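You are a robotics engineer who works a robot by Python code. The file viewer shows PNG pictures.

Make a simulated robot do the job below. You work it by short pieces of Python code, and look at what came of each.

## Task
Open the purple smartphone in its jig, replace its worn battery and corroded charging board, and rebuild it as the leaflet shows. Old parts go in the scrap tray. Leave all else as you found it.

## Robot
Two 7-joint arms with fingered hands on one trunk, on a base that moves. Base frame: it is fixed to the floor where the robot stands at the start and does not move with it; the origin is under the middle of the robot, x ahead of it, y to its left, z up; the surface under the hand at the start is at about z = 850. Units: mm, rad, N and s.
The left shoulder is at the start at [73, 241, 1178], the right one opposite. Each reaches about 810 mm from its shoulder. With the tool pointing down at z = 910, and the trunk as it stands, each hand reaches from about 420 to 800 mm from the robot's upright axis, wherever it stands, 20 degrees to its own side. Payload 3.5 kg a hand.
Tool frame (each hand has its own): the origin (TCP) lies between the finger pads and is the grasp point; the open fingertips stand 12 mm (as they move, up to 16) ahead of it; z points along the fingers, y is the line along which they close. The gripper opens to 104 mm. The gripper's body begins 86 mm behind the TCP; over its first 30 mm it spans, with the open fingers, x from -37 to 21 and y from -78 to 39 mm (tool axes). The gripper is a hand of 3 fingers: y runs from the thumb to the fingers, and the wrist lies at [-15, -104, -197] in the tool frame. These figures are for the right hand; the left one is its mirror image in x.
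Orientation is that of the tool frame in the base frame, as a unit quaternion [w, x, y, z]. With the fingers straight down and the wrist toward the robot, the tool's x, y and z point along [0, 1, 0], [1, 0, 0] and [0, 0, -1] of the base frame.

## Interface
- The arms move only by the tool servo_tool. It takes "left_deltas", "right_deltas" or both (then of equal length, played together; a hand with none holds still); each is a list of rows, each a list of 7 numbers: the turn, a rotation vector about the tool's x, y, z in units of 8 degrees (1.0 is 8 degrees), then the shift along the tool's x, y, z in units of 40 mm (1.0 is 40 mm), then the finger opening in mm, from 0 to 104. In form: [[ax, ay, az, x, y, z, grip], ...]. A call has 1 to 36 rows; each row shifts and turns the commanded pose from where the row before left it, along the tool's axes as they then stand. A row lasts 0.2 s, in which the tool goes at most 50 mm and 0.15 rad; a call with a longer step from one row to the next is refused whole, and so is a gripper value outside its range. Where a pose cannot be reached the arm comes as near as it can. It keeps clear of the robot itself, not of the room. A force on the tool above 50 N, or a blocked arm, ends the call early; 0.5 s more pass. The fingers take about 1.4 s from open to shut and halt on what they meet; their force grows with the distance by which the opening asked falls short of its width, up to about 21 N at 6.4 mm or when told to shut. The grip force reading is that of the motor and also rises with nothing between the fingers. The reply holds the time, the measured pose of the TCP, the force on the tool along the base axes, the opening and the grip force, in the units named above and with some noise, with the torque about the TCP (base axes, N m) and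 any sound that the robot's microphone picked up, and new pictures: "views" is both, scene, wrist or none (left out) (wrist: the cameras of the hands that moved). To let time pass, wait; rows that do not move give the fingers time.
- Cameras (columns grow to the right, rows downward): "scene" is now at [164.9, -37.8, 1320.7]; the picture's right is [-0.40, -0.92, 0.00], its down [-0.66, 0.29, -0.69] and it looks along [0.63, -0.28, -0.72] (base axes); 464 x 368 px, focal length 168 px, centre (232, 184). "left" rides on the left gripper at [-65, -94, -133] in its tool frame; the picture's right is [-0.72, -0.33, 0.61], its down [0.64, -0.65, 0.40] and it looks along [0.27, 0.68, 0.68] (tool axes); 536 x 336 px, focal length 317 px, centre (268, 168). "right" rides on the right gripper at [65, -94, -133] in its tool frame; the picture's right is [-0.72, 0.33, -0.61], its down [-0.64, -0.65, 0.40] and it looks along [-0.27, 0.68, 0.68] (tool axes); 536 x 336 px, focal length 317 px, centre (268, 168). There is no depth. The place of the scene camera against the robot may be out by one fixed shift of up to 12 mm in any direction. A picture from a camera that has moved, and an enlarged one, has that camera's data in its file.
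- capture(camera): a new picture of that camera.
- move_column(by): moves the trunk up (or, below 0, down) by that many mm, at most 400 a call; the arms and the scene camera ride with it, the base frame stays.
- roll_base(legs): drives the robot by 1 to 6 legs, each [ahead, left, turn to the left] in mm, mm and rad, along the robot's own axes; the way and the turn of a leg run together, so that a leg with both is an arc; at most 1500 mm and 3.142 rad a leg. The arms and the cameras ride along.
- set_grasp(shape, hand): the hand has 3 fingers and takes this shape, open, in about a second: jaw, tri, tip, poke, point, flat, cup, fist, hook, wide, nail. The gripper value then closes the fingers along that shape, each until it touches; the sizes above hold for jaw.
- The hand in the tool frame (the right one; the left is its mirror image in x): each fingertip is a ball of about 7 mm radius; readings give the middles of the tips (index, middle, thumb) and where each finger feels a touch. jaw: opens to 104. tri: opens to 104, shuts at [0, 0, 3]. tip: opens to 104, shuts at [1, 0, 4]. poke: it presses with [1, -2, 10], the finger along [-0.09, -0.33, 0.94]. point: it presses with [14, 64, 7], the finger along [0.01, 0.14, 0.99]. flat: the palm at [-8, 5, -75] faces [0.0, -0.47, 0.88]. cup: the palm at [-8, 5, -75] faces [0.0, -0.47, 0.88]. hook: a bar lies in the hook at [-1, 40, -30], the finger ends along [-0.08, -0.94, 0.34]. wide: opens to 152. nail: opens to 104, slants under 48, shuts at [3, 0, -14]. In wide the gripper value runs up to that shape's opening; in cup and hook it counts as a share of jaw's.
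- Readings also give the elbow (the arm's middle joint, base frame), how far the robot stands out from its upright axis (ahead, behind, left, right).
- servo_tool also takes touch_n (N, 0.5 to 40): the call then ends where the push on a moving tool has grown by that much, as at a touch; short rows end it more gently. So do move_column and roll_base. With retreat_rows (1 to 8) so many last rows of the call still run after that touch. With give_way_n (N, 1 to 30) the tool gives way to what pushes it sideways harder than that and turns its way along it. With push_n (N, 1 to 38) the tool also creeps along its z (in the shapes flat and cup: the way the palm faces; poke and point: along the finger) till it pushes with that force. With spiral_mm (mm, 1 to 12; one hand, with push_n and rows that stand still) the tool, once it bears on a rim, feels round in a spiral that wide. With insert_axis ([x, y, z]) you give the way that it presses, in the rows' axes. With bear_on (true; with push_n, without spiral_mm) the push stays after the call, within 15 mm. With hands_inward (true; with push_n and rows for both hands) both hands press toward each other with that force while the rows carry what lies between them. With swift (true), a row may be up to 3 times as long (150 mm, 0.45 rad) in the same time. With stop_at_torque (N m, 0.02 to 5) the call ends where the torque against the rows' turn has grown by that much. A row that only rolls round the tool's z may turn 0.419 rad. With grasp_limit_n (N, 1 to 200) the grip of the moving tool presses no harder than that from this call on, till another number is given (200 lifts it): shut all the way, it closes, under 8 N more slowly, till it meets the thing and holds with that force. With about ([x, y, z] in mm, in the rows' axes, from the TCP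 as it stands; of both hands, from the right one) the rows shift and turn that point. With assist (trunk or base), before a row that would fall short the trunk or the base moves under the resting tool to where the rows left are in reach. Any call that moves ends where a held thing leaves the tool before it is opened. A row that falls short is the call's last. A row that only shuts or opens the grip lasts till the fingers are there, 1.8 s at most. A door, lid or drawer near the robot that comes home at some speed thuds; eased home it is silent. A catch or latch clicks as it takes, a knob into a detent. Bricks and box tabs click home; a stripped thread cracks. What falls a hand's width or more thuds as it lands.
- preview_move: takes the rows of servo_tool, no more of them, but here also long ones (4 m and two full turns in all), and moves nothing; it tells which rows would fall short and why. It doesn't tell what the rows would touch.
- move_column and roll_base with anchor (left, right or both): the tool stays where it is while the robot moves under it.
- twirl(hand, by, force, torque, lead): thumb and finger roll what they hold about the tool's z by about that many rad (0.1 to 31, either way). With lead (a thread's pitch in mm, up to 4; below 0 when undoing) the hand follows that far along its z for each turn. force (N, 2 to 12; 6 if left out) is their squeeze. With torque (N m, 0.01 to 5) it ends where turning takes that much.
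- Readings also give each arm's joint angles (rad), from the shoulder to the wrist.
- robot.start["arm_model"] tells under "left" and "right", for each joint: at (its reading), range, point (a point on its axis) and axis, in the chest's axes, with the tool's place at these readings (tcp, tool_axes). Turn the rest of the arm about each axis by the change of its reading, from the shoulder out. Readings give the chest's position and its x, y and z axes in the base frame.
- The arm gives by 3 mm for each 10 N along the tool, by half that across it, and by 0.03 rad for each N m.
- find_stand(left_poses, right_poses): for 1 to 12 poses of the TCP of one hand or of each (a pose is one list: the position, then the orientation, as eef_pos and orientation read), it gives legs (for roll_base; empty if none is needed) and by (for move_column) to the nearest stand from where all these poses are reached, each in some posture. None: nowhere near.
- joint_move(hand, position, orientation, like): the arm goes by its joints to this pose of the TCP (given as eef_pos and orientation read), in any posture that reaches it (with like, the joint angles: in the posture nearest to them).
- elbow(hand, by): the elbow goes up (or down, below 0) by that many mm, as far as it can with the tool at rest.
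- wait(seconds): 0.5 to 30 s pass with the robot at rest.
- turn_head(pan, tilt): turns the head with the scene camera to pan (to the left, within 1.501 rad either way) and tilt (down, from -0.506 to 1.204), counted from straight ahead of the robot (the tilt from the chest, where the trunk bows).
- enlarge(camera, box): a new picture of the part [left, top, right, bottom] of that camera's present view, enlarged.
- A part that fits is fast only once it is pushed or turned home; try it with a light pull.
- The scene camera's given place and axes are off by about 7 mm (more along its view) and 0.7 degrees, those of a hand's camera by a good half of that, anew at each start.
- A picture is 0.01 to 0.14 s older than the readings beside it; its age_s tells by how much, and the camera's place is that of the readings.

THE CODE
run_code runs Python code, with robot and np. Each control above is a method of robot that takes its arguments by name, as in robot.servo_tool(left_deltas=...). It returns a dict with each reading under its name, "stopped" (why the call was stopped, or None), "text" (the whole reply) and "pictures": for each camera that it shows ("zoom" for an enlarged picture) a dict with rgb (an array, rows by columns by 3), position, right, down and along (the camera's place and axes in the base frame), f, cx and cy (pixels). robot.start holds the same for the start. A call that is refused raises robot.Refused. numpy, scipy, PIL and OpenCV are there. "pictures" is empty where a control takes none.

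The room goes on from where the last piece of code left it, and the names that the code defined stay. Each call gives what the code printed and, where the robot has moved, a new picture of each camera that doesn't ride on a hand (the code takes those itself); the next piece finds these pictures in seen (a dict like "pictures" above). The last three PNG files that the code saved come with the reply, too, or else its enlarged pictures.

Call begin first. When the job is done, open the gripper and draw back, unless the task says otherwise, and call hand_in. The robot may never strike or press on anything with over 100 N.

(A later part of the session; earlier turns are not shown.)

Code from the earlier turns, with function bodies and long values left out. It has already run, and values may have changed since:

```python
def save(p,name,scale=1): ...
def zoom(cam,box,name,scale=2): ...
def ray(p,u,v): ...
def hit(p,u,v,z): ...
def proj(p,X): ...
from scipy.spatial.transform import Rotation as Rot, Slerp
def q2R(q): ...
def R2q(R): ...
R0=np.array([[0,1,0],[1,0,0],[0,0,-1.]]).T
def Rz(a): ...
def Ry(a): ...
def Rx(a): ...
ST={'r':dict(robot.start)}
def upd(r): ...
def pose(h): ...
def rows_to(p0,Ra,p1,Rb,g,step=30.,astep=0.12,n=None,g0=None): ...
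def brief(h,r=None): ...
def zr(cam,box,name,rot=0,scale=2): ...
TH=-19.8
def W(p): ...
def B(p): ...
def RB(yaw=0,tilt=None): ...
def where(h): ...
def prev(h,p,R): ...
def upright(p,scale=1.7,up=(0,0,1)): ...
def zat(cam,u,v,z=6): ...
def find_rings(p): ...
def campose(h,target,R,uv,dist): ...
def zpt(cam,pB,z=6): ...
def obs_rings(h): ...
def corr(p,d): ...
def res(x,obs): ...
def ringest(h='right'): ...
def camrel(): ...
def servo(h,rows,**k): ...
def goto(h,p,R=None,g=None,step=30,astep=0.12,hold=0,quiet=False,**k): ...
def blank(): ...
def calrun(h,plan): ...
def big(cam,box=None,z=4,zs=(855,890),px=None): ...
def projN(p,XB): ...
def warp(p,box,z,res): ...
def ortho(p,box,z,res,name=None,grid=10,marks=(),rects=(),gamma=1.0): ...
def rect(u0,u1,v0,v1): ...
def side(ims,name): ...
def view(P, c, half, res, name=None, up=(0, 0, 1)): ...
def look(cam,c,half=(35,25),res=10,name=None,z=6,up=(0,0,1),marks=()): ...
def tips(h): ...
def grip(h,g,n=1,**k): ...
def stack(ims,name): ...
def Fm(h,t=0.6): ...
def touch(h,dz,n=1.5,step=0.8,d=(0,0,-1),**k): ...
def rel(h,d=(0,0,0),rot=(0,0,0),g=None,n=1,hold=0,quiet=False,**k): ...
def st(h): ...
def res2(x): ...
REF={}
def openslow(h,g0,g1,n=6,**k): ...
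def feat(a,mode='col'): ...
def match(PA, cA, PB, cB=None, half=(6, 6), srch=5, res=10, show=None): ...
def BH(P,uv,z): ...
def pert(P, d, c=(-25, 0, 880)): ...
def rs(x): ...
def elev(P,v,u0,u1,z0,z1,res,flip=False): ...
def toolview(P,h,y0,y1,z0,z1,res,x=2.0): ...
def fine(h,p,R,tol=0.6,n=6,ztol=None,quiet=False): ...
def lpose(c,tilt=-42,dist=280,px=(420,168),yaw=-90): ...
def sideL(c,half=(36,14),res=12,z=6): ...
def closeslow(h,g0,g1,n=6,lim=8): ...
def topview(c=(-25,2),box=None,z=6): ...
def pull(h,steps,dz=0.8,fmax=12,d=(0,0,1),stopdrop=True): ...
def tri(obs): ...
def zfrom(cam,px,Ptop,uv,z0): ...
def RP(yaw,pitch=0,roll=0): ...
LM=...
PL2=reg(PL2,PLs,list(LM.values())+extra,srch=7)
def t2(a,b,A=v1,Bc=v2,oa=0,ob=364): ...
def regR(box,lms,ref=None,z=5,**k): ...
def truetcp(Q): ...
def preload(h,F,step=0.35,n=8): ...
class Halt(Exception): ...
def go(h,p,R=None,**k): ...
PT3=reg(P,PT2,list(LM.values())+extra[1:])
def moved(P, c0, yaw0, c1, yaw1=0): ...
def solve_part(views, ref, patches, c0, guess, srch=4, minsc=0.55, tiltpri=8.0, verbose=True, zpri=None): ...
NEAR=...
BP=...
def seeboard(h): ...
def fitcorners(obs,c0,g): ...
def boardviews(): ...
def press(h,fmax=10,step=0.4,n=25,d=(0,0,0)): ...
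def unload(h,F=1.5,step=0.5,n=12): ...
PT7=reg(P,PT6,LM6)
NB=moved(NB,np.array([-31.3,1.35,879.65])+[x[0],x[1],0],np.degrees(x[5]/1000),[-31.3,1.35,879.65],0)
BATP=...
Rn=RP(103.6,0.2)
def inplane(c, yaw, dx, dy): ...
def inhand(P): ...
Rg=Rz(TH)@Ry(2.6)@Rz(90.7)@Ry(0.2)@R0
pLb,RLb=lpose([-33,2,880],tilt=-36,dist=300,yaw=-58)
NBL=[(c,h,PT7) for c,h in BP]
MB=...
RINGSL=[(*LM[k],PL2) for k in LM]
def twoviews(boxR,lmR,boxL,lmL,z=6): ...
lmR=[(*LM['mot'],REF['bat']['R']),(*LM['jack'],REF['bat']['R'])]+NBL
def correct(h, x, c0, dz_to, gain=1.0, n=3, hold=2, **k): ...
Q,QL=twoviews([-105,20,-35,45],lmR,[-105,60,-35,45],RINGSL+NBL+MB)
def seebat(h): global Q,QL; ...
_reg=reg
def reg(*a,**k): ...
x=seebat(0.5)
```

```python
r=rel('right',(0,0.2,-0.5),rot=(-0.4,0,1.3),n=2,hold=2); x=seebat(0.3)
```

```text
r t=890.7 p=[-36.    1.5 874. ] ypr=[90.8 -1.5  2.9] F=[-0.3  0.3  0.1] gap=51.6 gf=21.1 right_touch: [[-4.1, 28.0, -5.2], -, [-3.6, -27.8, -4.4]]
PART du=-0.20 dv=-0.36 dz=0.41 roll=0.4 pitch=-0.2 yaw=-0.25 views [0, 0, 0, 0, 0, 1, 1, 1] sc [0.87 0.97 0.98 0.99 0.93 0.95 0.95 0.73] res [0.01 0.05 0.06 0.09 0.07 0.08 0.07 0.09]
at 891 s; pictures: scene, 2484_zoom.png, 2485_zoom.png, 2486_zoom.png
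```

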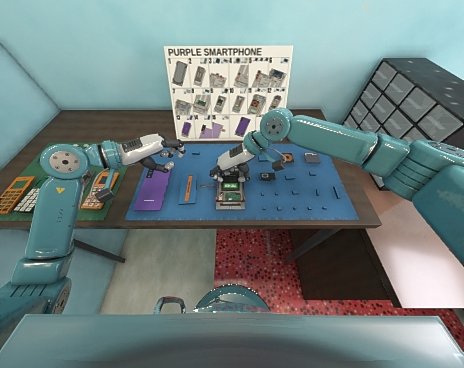

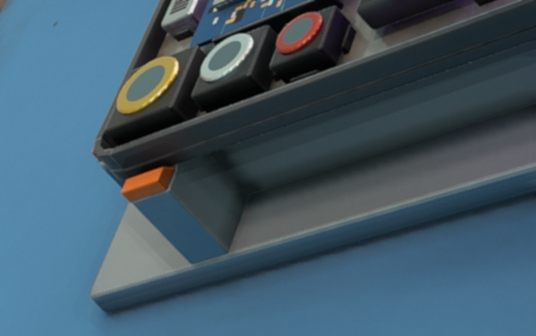

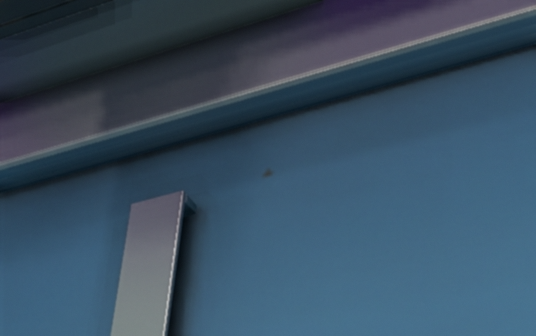

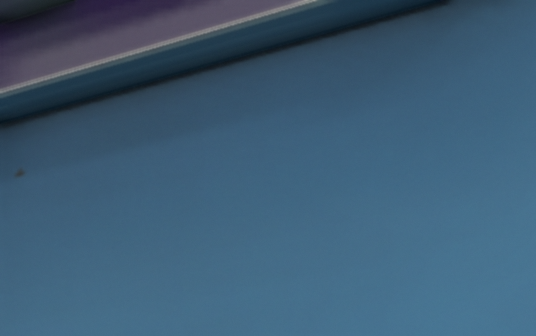

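```python
r=rel('right',(0,0.2,-0.3),hold=1)
r=rel('right',(0,0,1.2),g=54,n=1,hold=4); r=rel('right',(0,0,14),n=4)
x=seebat(0)
go('right',[-28,3,895],RP(90,0),g=6); grip('right',6,3)
go('right',[-28,3,878],RP(90,0),step=6)
r=touch('right',9,n=1.5,step=0.5)
r=press('right',14,step=0.6); x=seebat(0)
view(QL,[-33,2,879],(55,22),8).save('a.png')
```

```text
r t=891.2 p=[-36.    1.5 873.9] ypr=[90.9 -1.6  2.9] F=[-1.   0.6  0.4] gap=51.6 gf=20.7 right_touch: [[-4.5, 28.2, -4.7], -, [-3.5, -28.2, -4.0]]
r t=892.3 p=[-35.4   2.4 873.8] ypr=[90.8 -1.4  2.9] F=[ 0.1 -0.   1.1] gap=53.8 gf=0.0 right_touch: [-, -, [-2.1, -30.0, -3.7]]
r t=893.5 p=[-35.4   2.2 888.2] ypr=[90.8 -1.5  2.9] F=[-0.6 -0.5  1. ] gap=54.4 gf=0.0
PART du=-0.21 dv=-0.27 dz=0.01 roll=-0.1 pitch=-0.1 yaw=-0.13 views [0, 0, 0, 0, 0, 0, 1, 1, 1, 1, 1] sc [0.99 0.99 0.98 1.   0.99 0.97 0.78 0.66 0.96 0.96 0.91] res [0.01 0.01 0.06 0.03 0.03 0.05 0.08 0.05 0.06 0.1  0.09]
r t=894.2 p=[-28.3   3.2 895.7] ypr=[90.3 -0.1 -0.5] F=[ 1.1 -0.1  0.6] gap=31.0 gf=0.1
r t=896.3 p=[-28.7   4.  878.8] ypr=[90.3 -0.2 -0.5] F=[-0.1 -0.7 -0.2] gap=6.5 gf=0.0
r t=899.8 p=[-28.4   1.9 872.6] ypr=[90.3 -0.2 -0.4] F=[-0.6 -0.   1.2] gap=6.2 gf=0.1 right_touch: [[5.8, 14.4, -6.8], -, -] TOUCHED
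r t=901.2 p=[-28.1   2.3 872.7] ypr=[90.2 -0.3 -0.2] F=[-1.7 -0.2  4.1] gap=6.4 gf=0.1 right_touch: [[5.8, 13.0, -6.9], -, -] heard: snap
PART du=0.13 dv=0.03 dz=0.10 roll=-0.2 pitch=-0.1 yaw=-0.19 views [0, 0, 0, 1, 1, 1] sc [0.8  0.99 0.99 0.66 0.97 0.96] res [0.02 0.03 0.04 0.07 0.02 0.09]
at 901 s; pictures: scene, a.png
```

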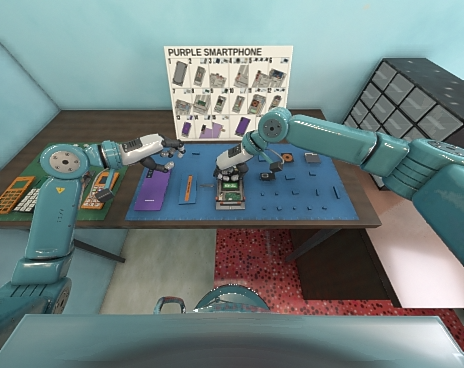

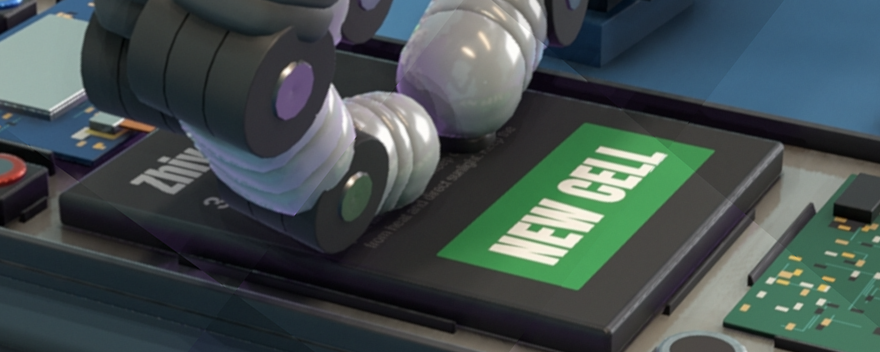

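```python
r=rel('right',(0,0,12),n=4); go('right',[-28,3,925],RP(90),g=20)
go('left',[-60,290,1000],RB(-60))
P=topview(); PT8=reg(P,PT7,list(LM.values())+NBL+MB,verbose=True); REF['T8']=PT8
x=solve_part([PT8],NB,BATP,[-31.3,1.35,879.65],[0,0,0,0,0,0],zpri=0.3)
a=ortho(PT8,[-108,22,-40,42],879.65,6)
p,R=REF['T_pose']; go('right',p+[-20,135,-15],R,hold=4)
PF=big('right',[-105,12,60,160],z=6,zs=(852,864)); b=ortho(PF,[-108,14,120,160],861.7,6.4,grid=5)
side([a,b],'a.png')
```

```text
r t=902.3 p=[-27.9   2.8 882.6] ypr=[90.3 -0.1 -0.5] F=[ 0.4 -0.7  0.2] gap=6.6 gf=0.1
r t=903.2 p=[-27.    2.9 925.6] ypr=[89.8  0.3 -0.1] F=[-0.4  0.2  0.1] gap=19.3 gf=0.0
l t=904.9 p=[ -61.5  289.6 1000.6] ypr=[-60.2  -0.1  -0.1] F=[0.3 0.1 0.2] gap=19.5 gf=0.1
reg [ 1.61 -0.84 -0.06 -0.09 -0.33 -0.23] n 19 / 19 res [0.   0.   0.01 0.01 0.03 0.   0.01 0.01 0.   0.01 0.01 0.01 0.01 0.   0.   0.02 0.   0.   0.  ] sc [0.99 1.   0.99 0.99 0.97 0.99 0.99 0.97 0.99 1.   1.   1.   1.   0.99 1.   0.66 0.99 0.99 0.99]
PART du=0.12 dv=0.02 dz=-0.24 roll=-0.2 pitch=0.9 yaw=-0.16 views [0, 0, 0, 0, 0, 0] sc [1.   0.98 0.98 0.99 0.99 0.98] res [0.04 0.07 0.09 0.09 0.08 0.02]
r t=909.3 p=[-14.5 105.1 960.9] ypr=[44.9 27.6  0.3] F=[-0.1 -0.1  0.1] gap=19.3 gf=0.0
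at 909 s; pictures: scene, a.png
```

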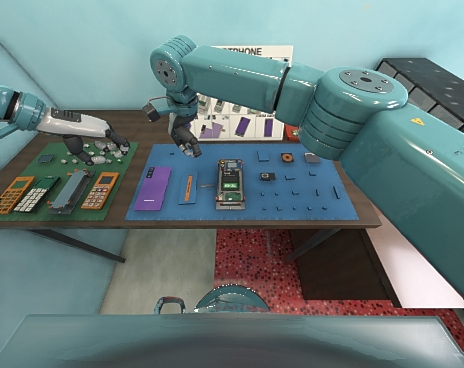

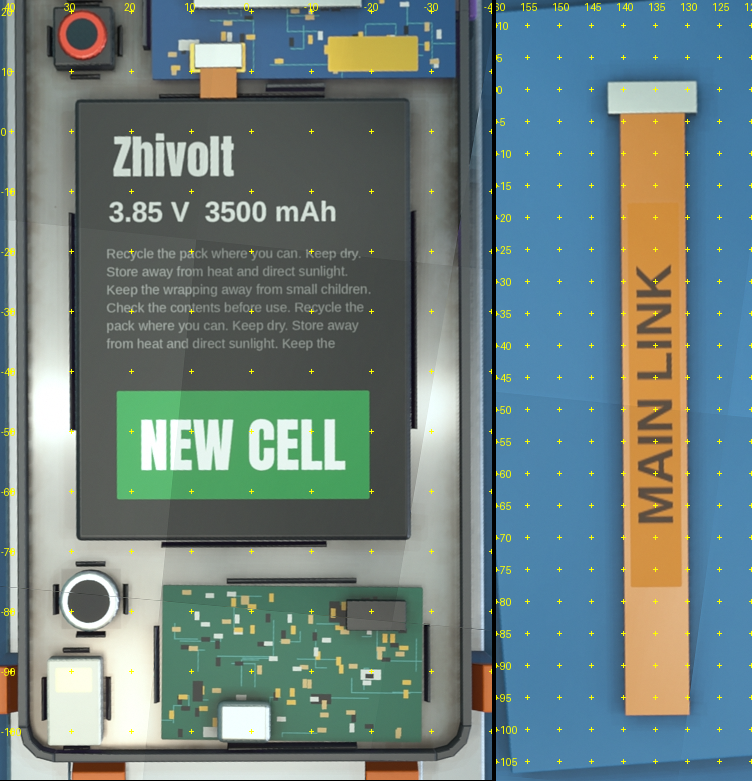

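```python
Rn=RP(90.5,-1.5)
go('right',[-85.3,136,905],Rn,g=24); grip('right',14,4)
go('right',[-85.3,136,868],Rn,step=8); fine('right',[-85.3,136,860],Rn,tol=0.7,n=3)
P=big('right',[-110,-40,115,160],z=6,zs=(855,868))
q,sc=match(PF,[-95,134.7,861.7],P,half=(4,7)); print(q,sc); off=q-[-95,134.7,861.7]
fine('right',np.array([-85.3,136,857.5])+off,Rn,tol=0.6,n=3)
r=touch('right',8,n=1.4,step=0.4); preload('right',1.6); print(ST['r']['right_fingertips'])
P=big('right',[-110,-40,115,160],z=6,zs=(855,868)); print(match(PF,[-95,134.7,861.7],P,half=(4,7)))
stack([view(P,[-88,135,862],(26,14),14),look('scene',[-88,135,863],(40,18),8)],'a.png')
```

```text
r t=911.3 p=[-85.4 135.3 904.8] ypr=[90.6 -1.2 -0.1] F=[-0.6  0.2  0. ] gap=23.1 gf=0.0
r t=914.3 p=[-85.1 135.8 866.5] ypr=[90.6 -1.6  0. ] F=[-0.1 -0.  -0.2] gap=14.3 gf=0.1
r t=917.0 p=[-84.7 135.4 860.2] ypr=[90.6 -1.6  0.2] F=[-0.1 -0.1 -0. ] gap=14.3 gf=0.0
[-94.02 134.83 861.7 ] 0.8138133883476257
r t=920.6 p=[-84.7 137.9 858.1] ypr=[90.6 -1.6  0.2] F=[-0.5  0.   0.2] gap=14.3 gf=0.0
r t=924.2 p=[-84.2 137.2 852.7] ypr=[90.6 -1.6  0.2] F=[ 0.6 -0.2  1.3] gap=14.0 gf=0.1 right_touch: [-, -, [3.0, -14.9, -7.4]] TOUCHED
r t=926.7 p=[-84.2 137.2 852.4] ypr=[90.6 -1.5  0.1] F=[0.1 0.3 2.2] gap=14.7 gf=0.0 right_touch: [[7.0, 9.9, -7.5], -, [2.5, -15.2, -7.1]]
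[[2.4, 14.0, -13.8], [-8.2, -3.9, -46.0], [3.2, -15.5, -15.5]]
(array([-94.  , 136.02, 861.7 ]), 0.7828614711761475)
at 927 s; pictures: scene, a.png
```

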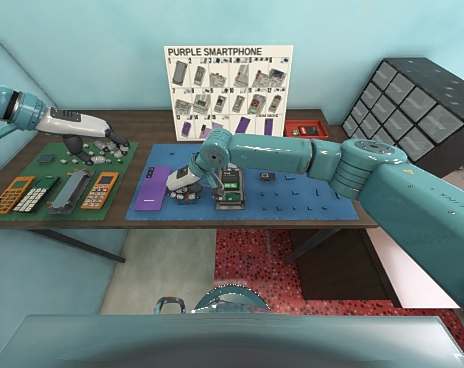

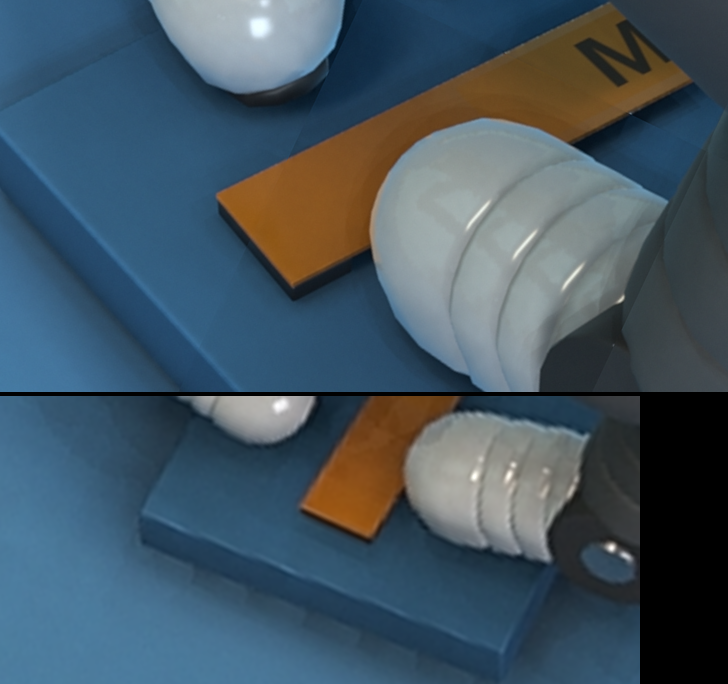

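```python
import inspect
print(st('right')); print(st('left'))
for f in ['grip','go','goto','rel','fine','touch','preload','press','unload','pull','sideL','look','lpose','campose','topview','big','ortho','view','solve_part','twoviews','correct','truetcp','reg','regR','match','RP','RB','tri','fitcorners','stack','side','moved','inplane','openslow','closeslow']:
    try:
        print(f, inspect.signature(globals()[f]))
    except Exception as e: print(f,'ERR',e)
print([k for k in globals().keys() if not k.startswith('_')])
```

```text
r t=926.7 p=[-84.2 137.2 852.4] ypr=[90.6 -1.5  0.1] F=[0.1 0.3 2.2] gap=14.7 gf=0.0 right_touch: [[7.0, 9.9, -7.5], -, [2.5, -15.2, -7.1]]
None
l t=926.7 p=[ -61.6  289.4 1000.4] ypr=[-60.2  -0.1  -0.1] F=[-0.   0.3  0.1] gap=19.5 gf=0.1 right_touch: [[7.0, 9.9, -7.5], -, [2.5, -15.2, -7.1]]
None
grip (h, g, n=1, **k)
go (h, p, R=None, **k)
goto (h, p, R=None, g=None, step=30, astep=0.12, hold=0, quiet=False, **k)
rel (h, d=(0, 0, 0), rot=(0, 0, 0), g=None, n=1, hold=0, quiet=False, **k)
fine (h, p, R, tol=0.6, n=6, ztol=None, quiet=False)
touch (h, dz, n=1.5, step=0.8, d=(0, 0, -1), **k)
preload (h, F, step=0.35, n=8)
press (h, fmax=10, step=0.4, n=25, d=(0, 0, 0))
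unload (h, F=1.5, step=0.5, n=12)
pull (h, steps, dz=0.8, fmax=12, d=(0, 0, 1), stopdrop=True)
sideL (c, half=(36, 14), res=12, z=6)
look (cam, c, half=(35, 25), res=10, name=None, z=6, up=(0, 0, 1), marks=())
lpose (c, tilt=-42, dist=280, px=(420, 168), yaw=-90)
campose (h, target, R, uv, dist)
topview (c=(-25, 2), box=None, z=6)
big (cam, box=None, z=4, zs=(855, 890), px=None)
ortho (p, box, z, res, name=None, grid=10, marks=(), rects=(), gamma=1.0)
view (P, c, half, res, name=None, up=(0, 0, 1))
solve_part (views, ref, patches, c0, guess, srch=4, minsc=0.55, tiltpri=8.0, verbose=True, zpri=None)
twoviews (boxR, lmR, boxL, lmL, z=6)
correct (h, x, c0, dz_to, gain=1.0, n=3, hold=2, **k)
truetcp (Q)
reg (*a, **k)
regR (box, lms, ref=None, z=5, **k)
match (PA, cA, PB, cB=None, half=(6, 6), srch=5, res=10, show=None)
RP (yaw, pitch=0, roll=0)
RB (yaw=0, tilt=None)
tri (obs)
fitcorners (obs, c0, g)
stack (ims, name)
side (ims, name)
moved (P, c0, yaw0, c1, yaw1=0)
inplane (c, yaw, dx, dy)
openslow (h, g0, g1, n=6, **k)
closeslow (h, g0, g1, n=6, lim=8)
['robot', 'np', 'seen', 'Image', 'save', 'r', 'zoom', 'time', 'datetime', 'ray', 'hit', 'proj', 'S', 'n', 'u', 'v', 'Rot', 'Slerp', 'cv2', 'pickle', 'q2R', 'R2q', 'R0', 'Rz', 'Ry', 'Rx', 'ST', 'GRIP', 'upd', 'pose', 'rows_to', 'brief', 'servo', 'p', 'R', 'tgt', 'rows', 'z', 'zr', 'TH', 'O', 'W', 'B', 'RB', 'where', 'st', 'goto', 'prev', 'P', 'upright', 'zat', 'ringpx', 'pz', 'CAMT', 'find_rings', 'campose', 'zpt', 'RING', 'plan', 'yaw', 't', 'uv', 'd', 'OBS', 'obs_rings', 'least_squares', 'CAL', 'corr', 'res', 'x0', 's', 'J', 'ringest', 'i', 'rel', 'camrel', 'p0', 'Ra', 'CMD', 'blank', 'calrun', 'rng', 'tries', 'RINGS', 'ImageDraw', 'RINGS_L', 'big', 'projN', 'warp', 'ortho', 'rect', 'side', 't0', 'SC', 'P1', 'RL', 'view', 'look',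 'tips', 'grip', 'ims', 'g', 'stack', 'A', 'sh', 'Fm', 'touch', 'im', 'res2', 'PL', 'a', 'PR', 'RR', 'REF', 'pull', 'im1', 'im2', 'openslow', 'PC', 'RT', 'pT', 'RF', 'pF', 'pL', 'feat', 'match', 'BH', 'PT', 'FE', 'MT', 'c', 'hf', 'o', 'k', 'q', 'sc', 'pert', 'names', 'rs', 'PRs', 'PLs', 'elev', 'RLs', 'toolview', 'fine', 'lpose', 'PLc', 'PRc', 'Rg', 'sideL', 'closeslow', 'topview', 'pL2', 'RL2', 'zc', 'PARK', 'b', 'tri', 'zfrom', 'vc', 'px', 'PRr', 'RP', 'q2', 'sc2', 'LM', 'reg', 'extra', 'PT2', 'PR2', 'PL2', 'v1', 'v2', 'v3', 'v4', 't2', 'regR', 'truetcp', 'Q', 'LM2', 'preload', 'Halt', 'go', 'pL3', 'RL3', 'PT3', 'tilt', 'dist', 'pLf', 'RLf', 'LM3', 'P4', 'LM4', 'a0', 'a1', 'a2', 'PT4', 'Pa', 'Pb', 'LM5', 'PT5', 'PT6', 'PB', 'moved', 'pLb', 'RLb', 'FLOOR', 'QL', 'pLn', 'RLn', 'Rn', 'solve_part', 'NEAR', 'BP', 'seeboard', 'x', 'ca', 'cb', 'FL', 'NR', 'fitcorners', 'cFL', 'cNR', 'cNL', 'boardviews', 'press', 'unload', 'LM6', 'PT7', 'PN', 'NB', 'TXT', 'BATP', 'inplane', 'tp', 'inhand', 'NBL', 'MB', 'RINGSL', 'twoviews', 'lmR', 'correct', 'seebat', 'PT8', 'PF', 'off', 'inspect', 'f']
at 927 s; pictures: none, as the robot has not moved
```

```python
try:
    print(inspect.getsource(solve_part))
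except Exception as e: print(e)
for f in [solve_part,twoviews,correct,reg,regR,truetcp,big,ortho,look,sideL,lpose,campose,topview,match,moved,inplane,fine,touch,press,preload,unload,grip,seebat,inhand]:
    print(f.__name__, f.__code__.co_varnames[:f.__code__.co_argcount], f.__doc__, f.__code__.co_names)
print(LM,NBL,MB,RINGSL,lmR,NEAR,BATP, REF.keys())
o=ortho(PT3,[-115,65,-45,50],880,6,'a.png')
o=ortho(PT8,[-115,65,-45,50],878,6,'b.png')
o=ortho(PF,[-115,20,110,165],860,8,'c.png')
```

```text
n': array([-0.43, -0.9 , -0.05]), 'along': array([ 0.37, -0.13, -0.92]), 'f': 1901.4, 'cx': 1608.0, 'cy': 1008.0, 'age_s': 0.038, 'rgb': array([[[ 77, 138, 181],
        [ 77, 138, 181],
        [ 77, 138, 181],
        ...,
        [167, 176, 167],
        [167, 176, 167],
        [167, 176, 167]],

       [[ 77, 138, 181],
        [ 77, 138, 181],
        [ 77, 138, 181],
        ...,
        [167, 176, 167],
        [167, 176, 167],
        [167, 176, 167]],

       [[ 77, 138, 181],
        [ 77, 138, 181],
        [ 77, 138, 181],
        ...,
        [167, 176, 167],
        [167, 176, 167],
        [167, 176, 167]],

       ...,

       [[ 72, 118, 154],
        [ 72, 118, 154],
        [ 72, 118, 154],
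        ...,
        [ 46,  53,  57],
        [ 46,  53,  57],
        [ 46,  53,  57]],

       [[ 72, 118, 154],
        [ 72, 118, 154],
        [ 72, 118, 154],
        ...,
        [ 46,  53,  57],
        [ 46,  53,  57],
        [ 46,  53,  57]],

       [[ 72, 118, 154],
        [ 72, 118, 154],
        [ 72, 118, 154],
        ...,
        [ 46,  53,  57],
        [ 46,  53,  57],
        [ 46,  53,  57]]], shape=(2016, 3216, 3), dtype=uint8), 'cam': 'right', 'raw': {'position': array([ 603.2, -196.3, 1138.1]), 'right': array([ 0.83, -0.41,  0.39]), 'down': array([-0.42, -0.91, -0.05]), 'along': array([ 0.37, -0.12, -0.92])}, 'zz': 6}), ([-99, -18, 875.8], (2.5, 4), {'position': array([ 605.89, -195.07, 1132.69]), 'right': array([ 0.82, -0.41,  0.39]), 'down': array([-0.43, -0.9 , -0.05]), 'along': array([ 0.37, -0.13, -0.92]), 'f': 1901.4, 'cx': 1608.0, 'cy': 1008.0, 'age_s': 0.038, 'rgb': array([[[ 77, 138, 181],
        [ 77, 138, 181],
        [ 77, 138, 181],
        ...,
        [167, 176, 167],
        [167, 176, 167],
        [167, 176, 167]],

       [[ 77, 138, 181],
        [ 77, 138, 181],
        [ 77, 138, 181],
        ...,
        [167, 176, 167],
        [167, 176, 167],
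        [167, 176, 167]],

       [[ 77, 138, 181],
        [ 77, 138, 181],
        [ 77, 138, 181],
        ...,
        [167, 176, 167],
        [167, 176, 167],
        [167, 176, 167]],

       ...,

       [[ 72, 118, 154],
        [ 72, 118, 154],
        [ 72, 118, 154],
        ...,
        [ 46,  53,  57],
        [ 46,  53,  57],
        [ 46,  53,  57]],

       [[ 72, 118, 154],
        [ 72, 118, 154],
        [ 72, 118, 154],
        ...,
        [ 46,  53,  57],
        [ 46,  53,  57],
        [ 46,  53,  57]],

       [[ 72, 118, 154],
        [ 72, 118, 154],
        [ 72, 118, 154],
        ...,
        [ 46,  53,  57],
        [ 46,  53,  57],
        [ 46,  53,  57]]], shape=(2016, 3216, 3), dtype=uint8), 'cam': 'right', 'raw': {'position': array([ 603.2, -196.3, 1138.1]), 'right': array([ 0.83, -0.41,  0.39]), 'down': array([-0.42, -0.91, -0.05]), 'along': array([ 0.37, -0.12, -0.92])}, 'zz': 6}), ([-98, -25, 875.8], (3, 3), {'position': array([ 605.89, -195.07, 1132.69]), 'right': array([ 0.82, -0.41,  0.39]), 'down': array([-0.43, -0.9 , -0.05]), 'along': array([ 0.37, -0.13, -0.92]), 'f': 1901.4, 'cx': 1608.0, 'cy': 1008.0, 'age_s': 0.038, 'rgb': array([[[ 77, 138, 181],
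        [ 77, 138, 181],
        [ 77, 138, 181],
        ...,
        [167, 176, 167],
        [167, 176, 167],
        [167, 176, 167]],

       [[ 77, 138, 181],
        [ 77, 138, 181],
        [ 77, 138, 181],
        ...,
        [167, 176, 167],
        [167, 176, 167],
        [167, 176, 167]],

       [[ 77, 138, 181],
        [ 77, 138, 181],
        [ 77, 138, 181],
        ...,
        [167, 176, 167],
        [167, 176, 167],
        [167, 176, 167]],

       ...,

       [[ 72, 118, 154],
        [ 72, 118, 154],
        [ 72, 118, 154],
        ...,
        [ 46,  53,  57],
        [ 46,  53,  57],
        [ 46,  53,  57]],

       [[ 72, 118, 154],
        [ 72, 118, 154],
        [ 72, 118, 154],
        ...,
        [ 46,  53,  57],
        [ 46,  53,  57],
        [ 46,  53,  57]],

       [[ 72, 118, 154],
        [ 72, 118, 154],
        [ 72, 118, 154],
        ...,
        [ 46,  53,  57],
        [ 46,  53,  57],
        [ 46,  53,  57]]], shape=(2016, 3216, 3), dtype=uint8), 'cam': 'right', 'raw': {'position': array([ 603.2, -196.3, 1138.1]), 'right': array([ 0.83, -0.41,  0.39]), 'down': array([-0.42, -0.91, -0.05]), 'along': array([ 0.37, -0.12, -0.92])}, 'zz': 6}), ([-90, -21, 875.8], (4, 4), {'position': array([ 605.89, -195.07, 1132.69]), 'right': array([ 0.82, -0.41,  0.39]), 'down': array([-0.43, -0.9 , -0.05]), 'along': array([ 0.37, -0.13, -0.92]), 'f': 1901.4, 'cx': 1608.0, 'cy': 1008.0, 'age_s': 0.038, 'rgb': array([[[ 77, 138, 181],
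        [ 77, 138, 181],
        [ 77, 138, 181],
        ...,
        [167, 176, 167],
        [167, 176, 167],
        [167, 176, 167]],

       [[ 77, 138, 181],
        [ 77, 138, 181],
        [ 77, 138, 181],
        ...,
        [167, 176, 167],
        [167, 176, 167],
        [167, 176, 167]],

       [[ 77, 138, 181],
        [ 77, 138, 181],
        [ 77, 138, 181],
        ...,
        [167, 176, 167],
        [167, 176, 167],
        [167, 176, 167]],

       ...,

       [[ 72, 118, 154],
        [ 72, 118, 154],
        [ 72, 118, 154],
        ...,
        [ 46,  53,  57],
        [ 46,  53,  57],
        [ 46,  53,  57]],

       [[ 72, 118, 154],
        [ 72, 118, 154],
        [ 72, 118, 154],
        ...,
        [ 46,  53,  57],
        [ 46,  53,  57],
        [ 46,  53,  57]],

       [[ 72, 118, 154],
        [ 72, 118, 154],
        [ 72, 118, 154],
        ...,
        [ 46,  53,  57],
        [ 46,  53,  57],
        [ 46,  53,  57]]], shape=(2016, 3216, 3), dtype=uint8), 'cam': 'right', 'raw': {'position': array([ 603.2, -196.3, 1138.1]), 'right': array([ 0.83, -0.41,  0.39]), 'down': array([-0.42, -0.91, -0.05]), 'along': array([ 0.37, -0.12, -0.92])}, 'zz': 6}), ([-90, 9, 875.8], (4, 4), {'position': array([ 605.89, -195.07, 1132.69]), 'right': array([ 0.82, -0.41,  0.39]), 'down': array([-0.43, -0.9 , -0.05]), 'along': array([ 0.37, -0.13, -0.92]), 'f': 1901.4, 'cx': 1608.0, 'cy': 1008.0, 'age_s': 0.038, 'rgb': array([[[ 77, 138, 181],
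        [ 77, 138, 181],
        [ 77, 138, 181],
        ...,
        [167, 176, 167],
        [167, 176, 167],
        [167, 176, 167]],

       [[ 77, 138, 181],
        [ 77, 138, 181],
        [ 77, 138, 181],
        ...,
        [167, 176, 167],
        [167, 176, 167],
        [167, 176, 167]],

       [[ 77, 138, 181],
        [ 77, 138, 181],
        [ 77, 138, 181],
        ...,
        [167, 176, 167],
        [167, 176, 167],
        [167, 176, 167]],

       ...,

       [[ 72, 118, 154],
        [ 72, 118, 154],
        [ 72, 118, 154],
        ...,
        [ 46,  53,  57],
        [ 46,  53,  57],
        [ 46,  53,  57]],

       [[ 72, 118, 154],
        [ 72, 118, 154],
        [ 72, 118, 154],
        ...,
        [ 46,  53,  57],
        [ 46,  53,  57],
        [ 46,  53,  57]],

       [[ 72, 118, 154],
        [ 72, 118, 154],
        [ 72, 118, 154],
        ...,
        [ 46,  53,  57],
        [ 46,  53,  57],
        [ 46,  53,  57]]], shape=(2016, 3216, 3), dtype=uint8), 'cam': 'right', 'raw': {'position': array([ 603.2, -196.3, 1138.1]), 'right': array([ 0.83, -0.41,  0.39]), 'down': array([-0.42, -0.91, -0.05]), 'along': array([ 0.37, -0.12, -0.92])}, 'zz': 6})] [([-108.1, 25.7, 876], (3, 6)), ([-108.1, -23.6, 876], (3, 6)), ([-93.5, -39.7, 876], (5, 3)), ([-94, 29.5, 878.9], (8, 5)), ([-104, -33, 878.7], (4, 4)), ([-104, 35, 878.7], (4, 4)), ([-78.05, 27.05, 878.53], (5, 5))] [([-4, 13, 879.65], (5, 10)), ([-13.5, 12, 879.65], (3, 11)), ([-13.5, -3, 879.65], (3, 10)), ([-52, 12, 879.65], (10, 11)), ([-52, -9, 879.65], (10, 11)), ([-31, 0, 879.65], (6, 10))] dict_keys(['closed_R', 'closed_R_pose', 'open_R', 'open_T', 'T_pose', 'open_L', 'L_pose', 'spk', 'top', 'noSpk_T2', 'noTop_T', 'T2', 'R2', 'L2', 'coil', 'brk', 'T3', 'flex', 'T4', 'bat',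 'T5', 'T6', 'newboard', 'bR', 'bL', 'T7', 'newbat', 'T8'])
at 927 s; pictures: a.png, b.png, c.png
```

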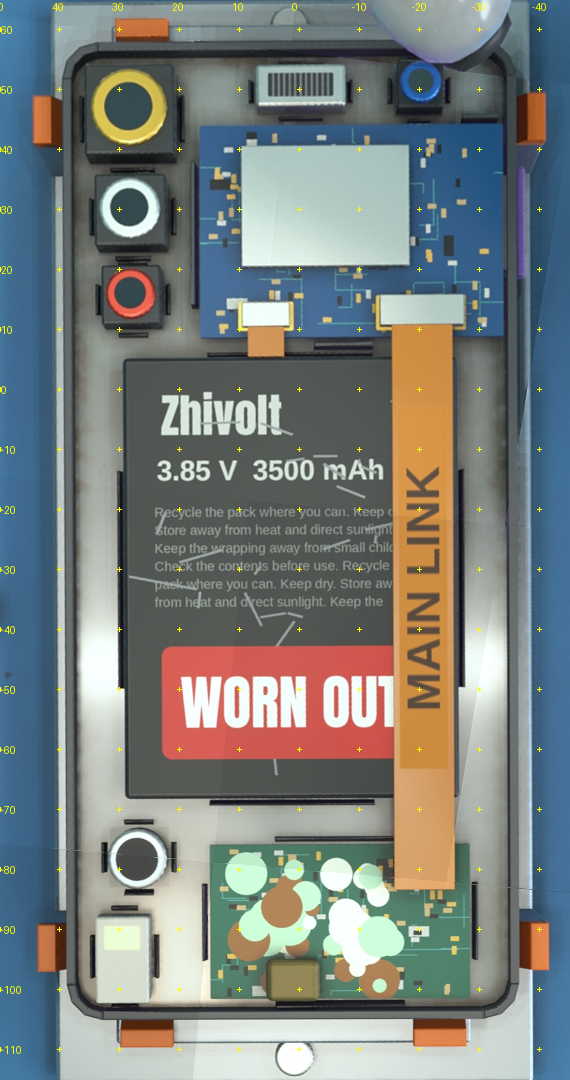

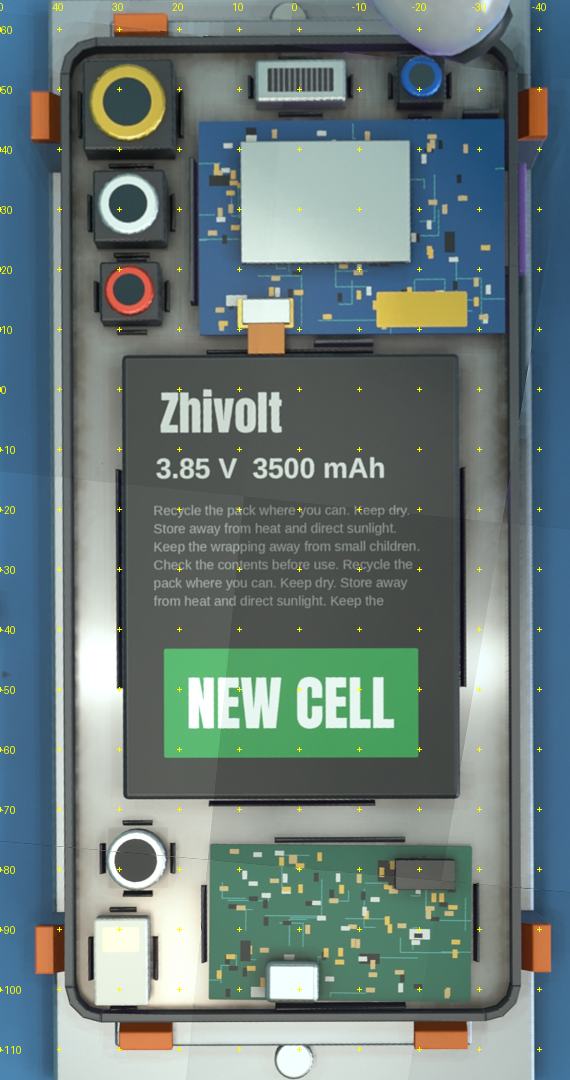

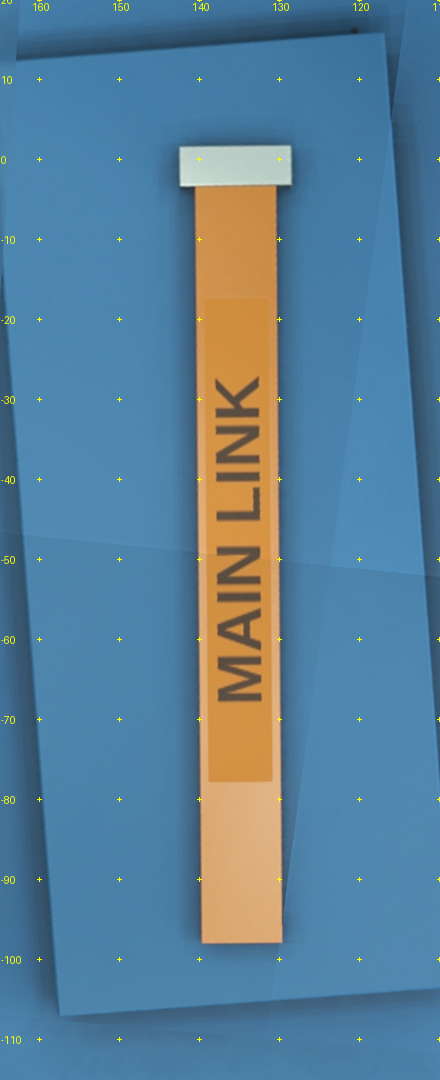

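```python
import dis
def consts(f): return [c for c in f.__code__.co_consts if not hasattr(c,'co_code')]
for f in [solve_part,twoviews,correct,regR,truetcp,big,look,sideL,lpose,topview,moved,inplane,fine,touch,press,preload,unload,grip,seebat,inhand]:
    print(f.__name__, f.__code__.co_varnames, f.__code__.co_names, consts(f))
print('LM',[(k if isinstance(LM,dict) else k[0]) for k in LM])
def sh_l(L): 
    return [(list(np.round(e[0],1)),e[1],len(e)) for e in (L.values() if isinstance(L,dict) else L)]
for n_ in ['LM','NBL','MB','RINGSL','lmR','NEAR','extra']:
    try: print(n_,sh_l(globals()[n_]))
    except Exception as e: print(n_,e)
im=sideL([-86,135,861],(30,14),12)
im2=look('right',[-86,135,861],(30,20),12)
print(type(im))
```

```text
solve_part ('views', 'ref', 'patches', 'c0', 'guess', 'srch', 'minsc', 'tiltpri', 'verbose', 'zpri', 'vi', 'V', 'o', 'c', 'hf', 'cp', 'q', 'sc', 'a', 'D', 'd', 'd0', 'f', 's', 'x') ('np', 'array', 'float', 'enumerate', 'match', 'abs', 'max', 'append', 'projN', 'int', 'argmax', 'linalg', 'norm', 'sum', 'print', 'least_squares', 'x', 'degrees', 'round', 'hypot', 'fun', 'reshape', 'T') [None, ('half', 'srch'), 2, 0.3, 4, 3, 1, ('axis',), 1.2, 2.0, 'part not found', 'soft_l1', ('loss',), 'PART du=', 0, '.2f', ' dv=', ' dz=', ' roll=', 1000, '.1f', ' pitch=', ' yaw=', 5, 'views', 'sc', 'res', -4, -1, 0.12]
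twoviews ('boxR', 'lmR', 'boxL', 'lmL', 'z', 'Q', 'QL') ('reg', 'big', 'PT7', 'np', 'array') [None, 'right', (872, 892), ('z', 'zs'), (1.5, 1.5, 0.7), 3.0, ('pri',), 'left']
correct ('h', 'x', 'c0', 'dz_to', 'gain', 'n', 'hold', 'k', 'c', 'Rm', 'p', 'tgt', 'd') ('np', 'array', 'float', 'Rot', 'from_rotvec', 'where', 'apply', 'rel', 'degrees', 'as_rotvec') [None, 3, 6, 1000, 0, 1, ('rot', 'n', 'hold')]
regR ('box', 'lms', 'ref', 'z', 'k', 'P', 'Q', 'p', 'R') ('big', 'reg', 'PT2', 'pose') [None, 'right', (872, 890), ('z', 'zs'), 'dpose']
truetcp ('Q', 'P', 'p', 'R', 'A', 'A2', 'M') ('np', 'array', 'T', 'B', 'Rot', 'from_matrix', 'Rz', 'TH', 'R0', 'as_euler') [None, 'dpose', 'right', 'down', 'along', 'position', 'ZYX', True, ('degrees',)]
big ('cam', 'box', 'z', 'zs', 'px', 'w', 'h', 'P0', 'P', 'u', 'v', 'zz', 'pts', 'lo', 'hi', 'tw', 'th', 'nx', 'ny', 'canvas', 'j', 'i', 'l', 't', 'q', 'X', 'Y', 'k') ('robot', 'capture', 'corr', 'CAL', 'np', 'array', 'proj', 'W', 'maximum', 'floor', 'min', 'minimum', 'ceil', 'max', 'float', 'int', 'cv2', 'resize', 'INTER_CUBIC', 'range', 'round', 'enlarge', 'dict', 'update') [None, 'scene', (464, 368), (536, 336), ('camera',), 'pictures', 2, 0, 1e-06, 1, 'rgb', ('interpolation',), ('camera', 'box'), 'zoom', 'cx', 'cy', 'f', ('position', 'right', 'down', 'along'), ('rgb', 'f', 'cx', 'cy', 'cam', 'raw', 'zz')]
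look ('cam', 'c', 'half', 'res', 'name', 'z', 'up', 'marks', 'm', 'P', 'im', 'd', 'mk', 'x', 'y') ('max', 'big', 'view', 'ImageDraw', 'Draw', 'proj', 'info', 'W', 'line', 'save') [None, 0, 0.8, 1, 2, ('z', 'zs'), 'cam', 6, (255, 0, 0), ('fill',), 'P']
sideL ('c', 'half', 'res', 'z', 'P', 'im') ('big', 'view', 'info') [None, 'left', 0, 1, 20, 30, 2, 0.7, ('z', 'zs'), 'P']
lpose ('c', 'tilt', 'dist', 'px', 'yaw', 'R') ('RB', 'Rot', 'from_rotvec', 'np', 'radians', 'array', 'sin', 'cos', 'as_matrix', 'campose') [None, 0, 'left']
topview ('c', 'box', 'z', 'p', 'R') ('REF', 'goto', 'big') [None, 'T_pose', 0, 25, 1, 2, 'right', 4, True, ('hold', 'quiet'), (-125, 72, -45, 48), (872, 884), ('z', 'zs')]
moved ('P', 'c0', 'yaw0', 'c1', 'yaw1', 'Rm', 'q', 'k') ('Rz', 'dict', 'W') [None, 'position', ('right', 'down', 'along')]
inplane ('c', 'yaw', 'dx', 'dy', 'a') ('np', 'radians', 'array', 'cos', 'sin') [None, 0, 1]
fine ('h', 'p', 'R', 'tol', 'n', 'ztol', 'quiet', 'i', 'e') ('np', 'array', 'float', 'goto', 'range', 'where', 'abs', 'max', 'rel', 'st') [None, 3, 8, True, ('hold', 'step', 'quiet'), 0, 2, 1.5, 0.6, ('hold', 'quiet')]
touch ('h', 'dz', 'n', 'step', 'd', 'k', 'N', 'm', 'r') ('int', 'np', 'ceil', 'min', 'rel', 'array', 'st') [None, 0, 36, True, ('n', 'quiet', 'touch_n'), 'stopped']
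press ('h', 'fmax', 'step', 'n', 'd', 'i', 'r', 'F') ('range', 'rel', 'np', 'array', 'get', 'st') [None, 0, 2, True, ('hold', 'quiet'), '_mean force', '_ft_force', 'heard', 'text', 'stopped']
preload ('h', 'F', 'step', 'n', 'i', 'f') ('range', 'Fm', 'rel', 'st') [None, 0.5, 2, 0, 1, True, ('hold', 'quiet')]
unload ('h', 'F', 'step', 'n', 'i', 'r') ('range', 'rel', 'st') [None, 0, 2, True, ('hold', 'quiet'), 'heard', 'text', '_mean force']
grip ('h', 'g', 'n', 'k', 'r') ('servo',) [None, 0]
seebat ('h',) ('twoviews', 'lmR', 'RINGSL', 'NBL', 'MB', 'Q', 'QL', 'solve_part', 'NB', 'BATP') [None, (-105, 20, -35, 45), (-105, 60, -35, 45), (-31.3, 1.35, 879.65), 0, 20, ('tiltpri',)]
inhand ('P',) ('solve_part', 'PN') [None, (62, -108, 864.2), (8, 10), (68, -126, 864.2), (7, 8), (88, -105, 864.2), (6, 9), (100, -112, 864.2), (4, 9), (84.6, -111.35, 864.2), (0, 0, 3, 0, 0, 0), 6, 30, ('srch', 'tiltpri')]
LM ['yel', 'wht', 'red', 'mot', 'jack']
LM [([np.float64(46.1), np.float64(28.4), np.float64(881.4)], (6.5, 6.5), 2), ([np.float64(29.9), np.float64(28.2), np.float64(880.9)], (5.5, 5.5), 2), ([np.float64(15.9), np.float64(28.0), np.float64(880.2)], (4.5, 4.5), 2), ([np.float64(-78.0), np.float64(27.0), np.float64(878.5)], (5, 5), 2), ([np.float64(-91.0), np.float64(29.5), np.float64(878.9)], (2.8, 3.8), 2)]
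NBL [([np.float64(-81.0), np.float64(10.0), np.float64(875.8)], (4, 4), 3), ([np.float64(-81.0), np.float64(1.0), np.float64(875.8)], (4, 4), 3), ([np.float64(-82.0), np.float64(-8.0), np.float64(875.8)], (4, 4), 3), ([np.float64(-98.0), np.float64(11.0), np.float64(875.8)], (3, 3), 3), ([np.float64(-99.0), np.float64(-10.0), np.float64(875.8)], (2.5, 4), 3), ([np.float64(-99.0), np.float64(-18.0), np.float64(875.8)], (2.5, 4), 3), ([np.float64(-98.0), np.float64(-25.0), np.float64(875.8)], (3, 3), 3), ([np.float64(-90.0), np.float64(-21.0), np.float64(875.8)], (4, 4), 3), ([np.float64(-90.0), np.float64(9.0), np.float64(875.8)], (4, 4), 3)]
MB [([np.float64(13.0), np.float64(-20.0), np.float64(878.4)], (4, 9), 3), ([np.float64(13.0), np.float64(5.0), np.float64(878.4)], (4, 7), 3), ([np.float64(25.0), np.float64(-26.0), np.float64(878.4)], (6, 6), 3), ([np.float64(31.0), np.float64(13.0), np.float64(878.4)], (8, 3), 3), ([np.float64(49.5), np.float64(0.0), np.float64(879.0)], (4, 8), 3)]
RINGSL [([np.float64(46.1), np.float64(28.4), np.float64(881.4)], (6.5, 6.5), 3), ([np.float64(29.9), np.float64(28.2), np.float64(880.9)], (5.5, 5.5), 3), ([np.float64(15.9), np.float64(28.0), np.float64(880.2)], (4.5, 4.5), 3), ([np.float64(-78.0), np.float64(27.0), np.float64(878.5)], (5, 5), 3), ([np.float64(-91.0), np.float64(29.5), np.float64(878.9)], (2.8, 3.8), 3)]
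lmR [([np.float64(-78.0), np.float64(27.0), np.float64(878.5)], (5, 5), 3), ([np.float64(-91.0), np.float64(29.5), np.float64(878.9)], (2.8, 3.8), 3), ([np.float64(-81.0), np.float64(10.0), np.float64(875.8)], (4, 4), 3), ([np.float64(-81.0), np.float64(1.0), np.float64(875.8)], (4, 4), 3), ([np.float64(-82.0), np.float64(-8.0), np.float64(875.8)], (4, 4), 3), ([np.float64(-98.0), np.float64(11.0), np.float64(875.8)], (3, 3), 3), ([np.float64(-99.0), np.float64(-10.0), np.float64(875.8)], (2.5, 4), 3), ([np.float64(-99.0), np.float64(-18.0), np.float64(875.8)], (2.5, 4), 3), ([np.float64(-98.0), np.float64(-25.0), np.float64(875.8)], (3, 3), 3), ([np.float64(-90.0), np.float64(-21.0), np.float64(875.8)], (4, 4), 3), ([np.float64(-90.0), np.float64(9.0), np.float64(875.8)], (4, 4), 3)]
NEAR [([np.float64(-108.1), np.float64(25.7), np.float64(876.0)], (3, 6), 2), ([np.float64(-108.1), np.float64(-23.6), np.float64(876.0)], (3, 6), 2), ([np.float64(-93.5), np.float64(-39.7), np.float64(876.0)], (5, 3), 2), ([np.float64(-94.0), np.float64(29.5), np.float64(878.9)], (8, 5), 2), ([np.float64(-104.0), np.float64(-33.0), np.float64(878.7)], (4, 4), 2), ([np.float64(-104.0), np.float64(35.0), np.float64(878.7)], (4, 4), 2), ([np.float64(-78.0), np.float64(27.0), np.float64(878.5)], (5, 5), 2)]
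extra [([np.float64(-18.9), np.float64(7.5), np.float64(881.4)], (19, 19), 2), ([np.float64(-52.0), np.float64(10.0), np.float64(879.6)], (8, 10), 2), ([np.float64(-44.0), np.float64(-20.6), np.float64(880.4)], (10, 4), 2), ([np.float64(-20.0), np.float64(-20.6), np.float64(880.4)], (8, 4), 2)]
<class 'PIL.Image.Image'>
at 927 s; pictures: 2621_zoom.png, 2622_zoom.png, 2623_zoom.png
```

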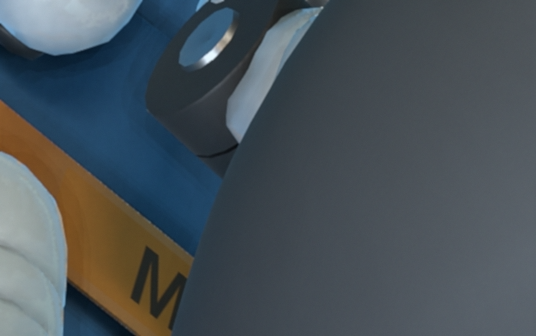

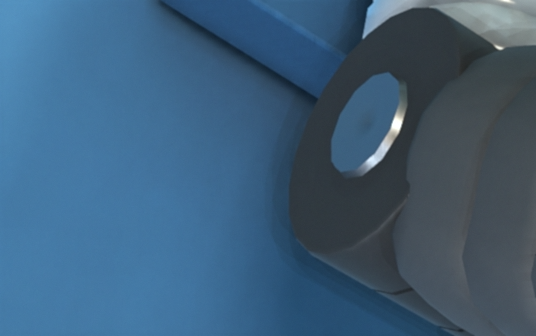

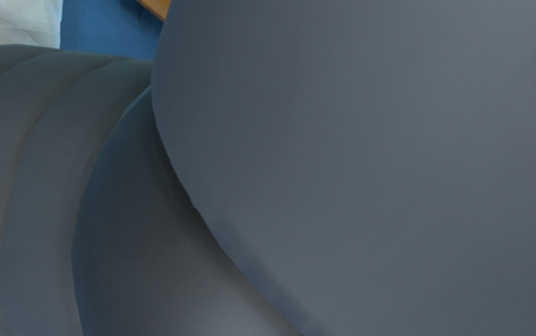

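```python
r=grip('right',0,6,grasp_limit_n=4)
st('right')
im=sideL([-70,135,861],(45,20),10)
im2=look('right',[-70,135,861],(45,25),10)
stack([im,im2],'a.png')
```

```text
r t=928.3 p=[-84.5 136.7 851.4] ypr=[90.6 -1.6  0.2] F=[0.2 0.4 1.8] gap=4.3 gf=3.9 right_touch: [[2.7, 3.0, -9.0], -, [4.0, -7.2, -9.1]]
at 928 s; pictures: scene, a.png
```

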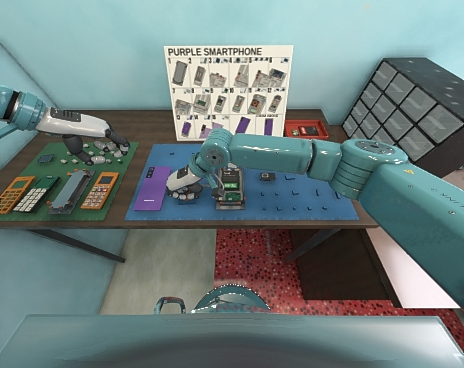

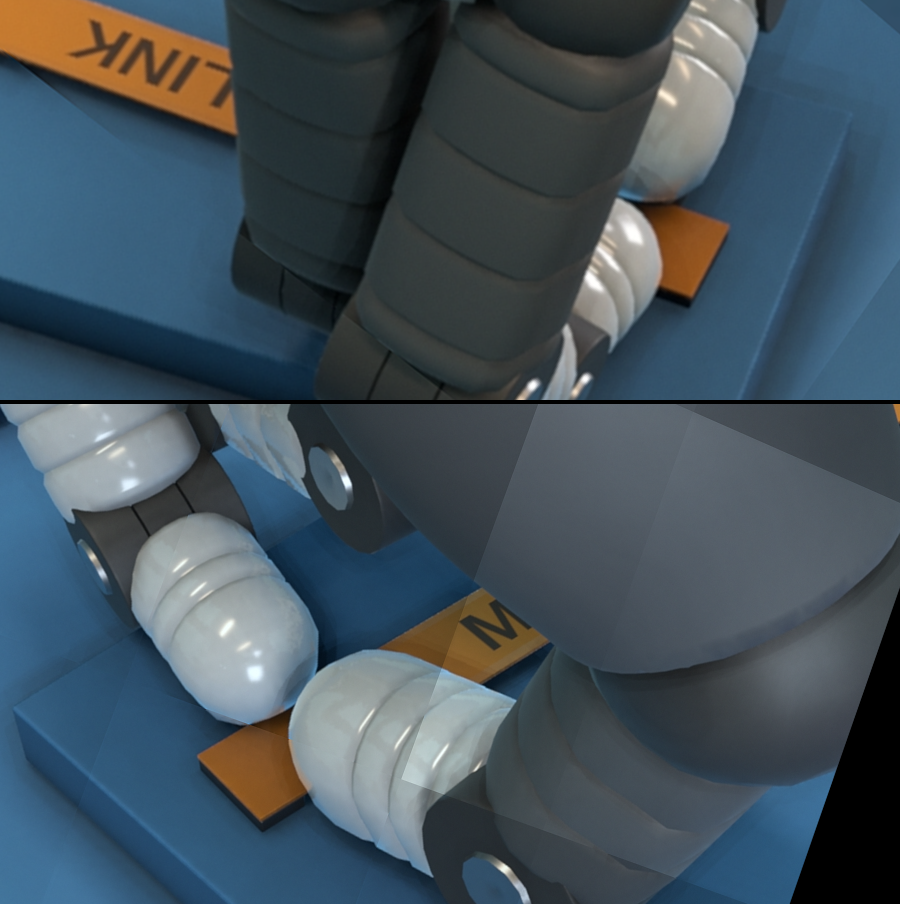

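```python
r=rel('right',(0,0,6),n=4,hold=2)
print(r['stopped']); 
im=sideL([-45,135,863],(65,22),7)
im2=look('right',[-70,135,864],(45,25),10)
stack([im,im2],'a.png')
```

```text
r t=929.6 p=[-83.6 135.7 857.7] ypr=[90.6 -1.6  0.2] F=[-0.  -0.4  0.1] gap=3.6 gf=4.3 right_touch: [[2.1, 2.0, -9.5], -, [4.1, -8.3, -9.5]]
None
at 930 s; pictures: scene, a.png
```

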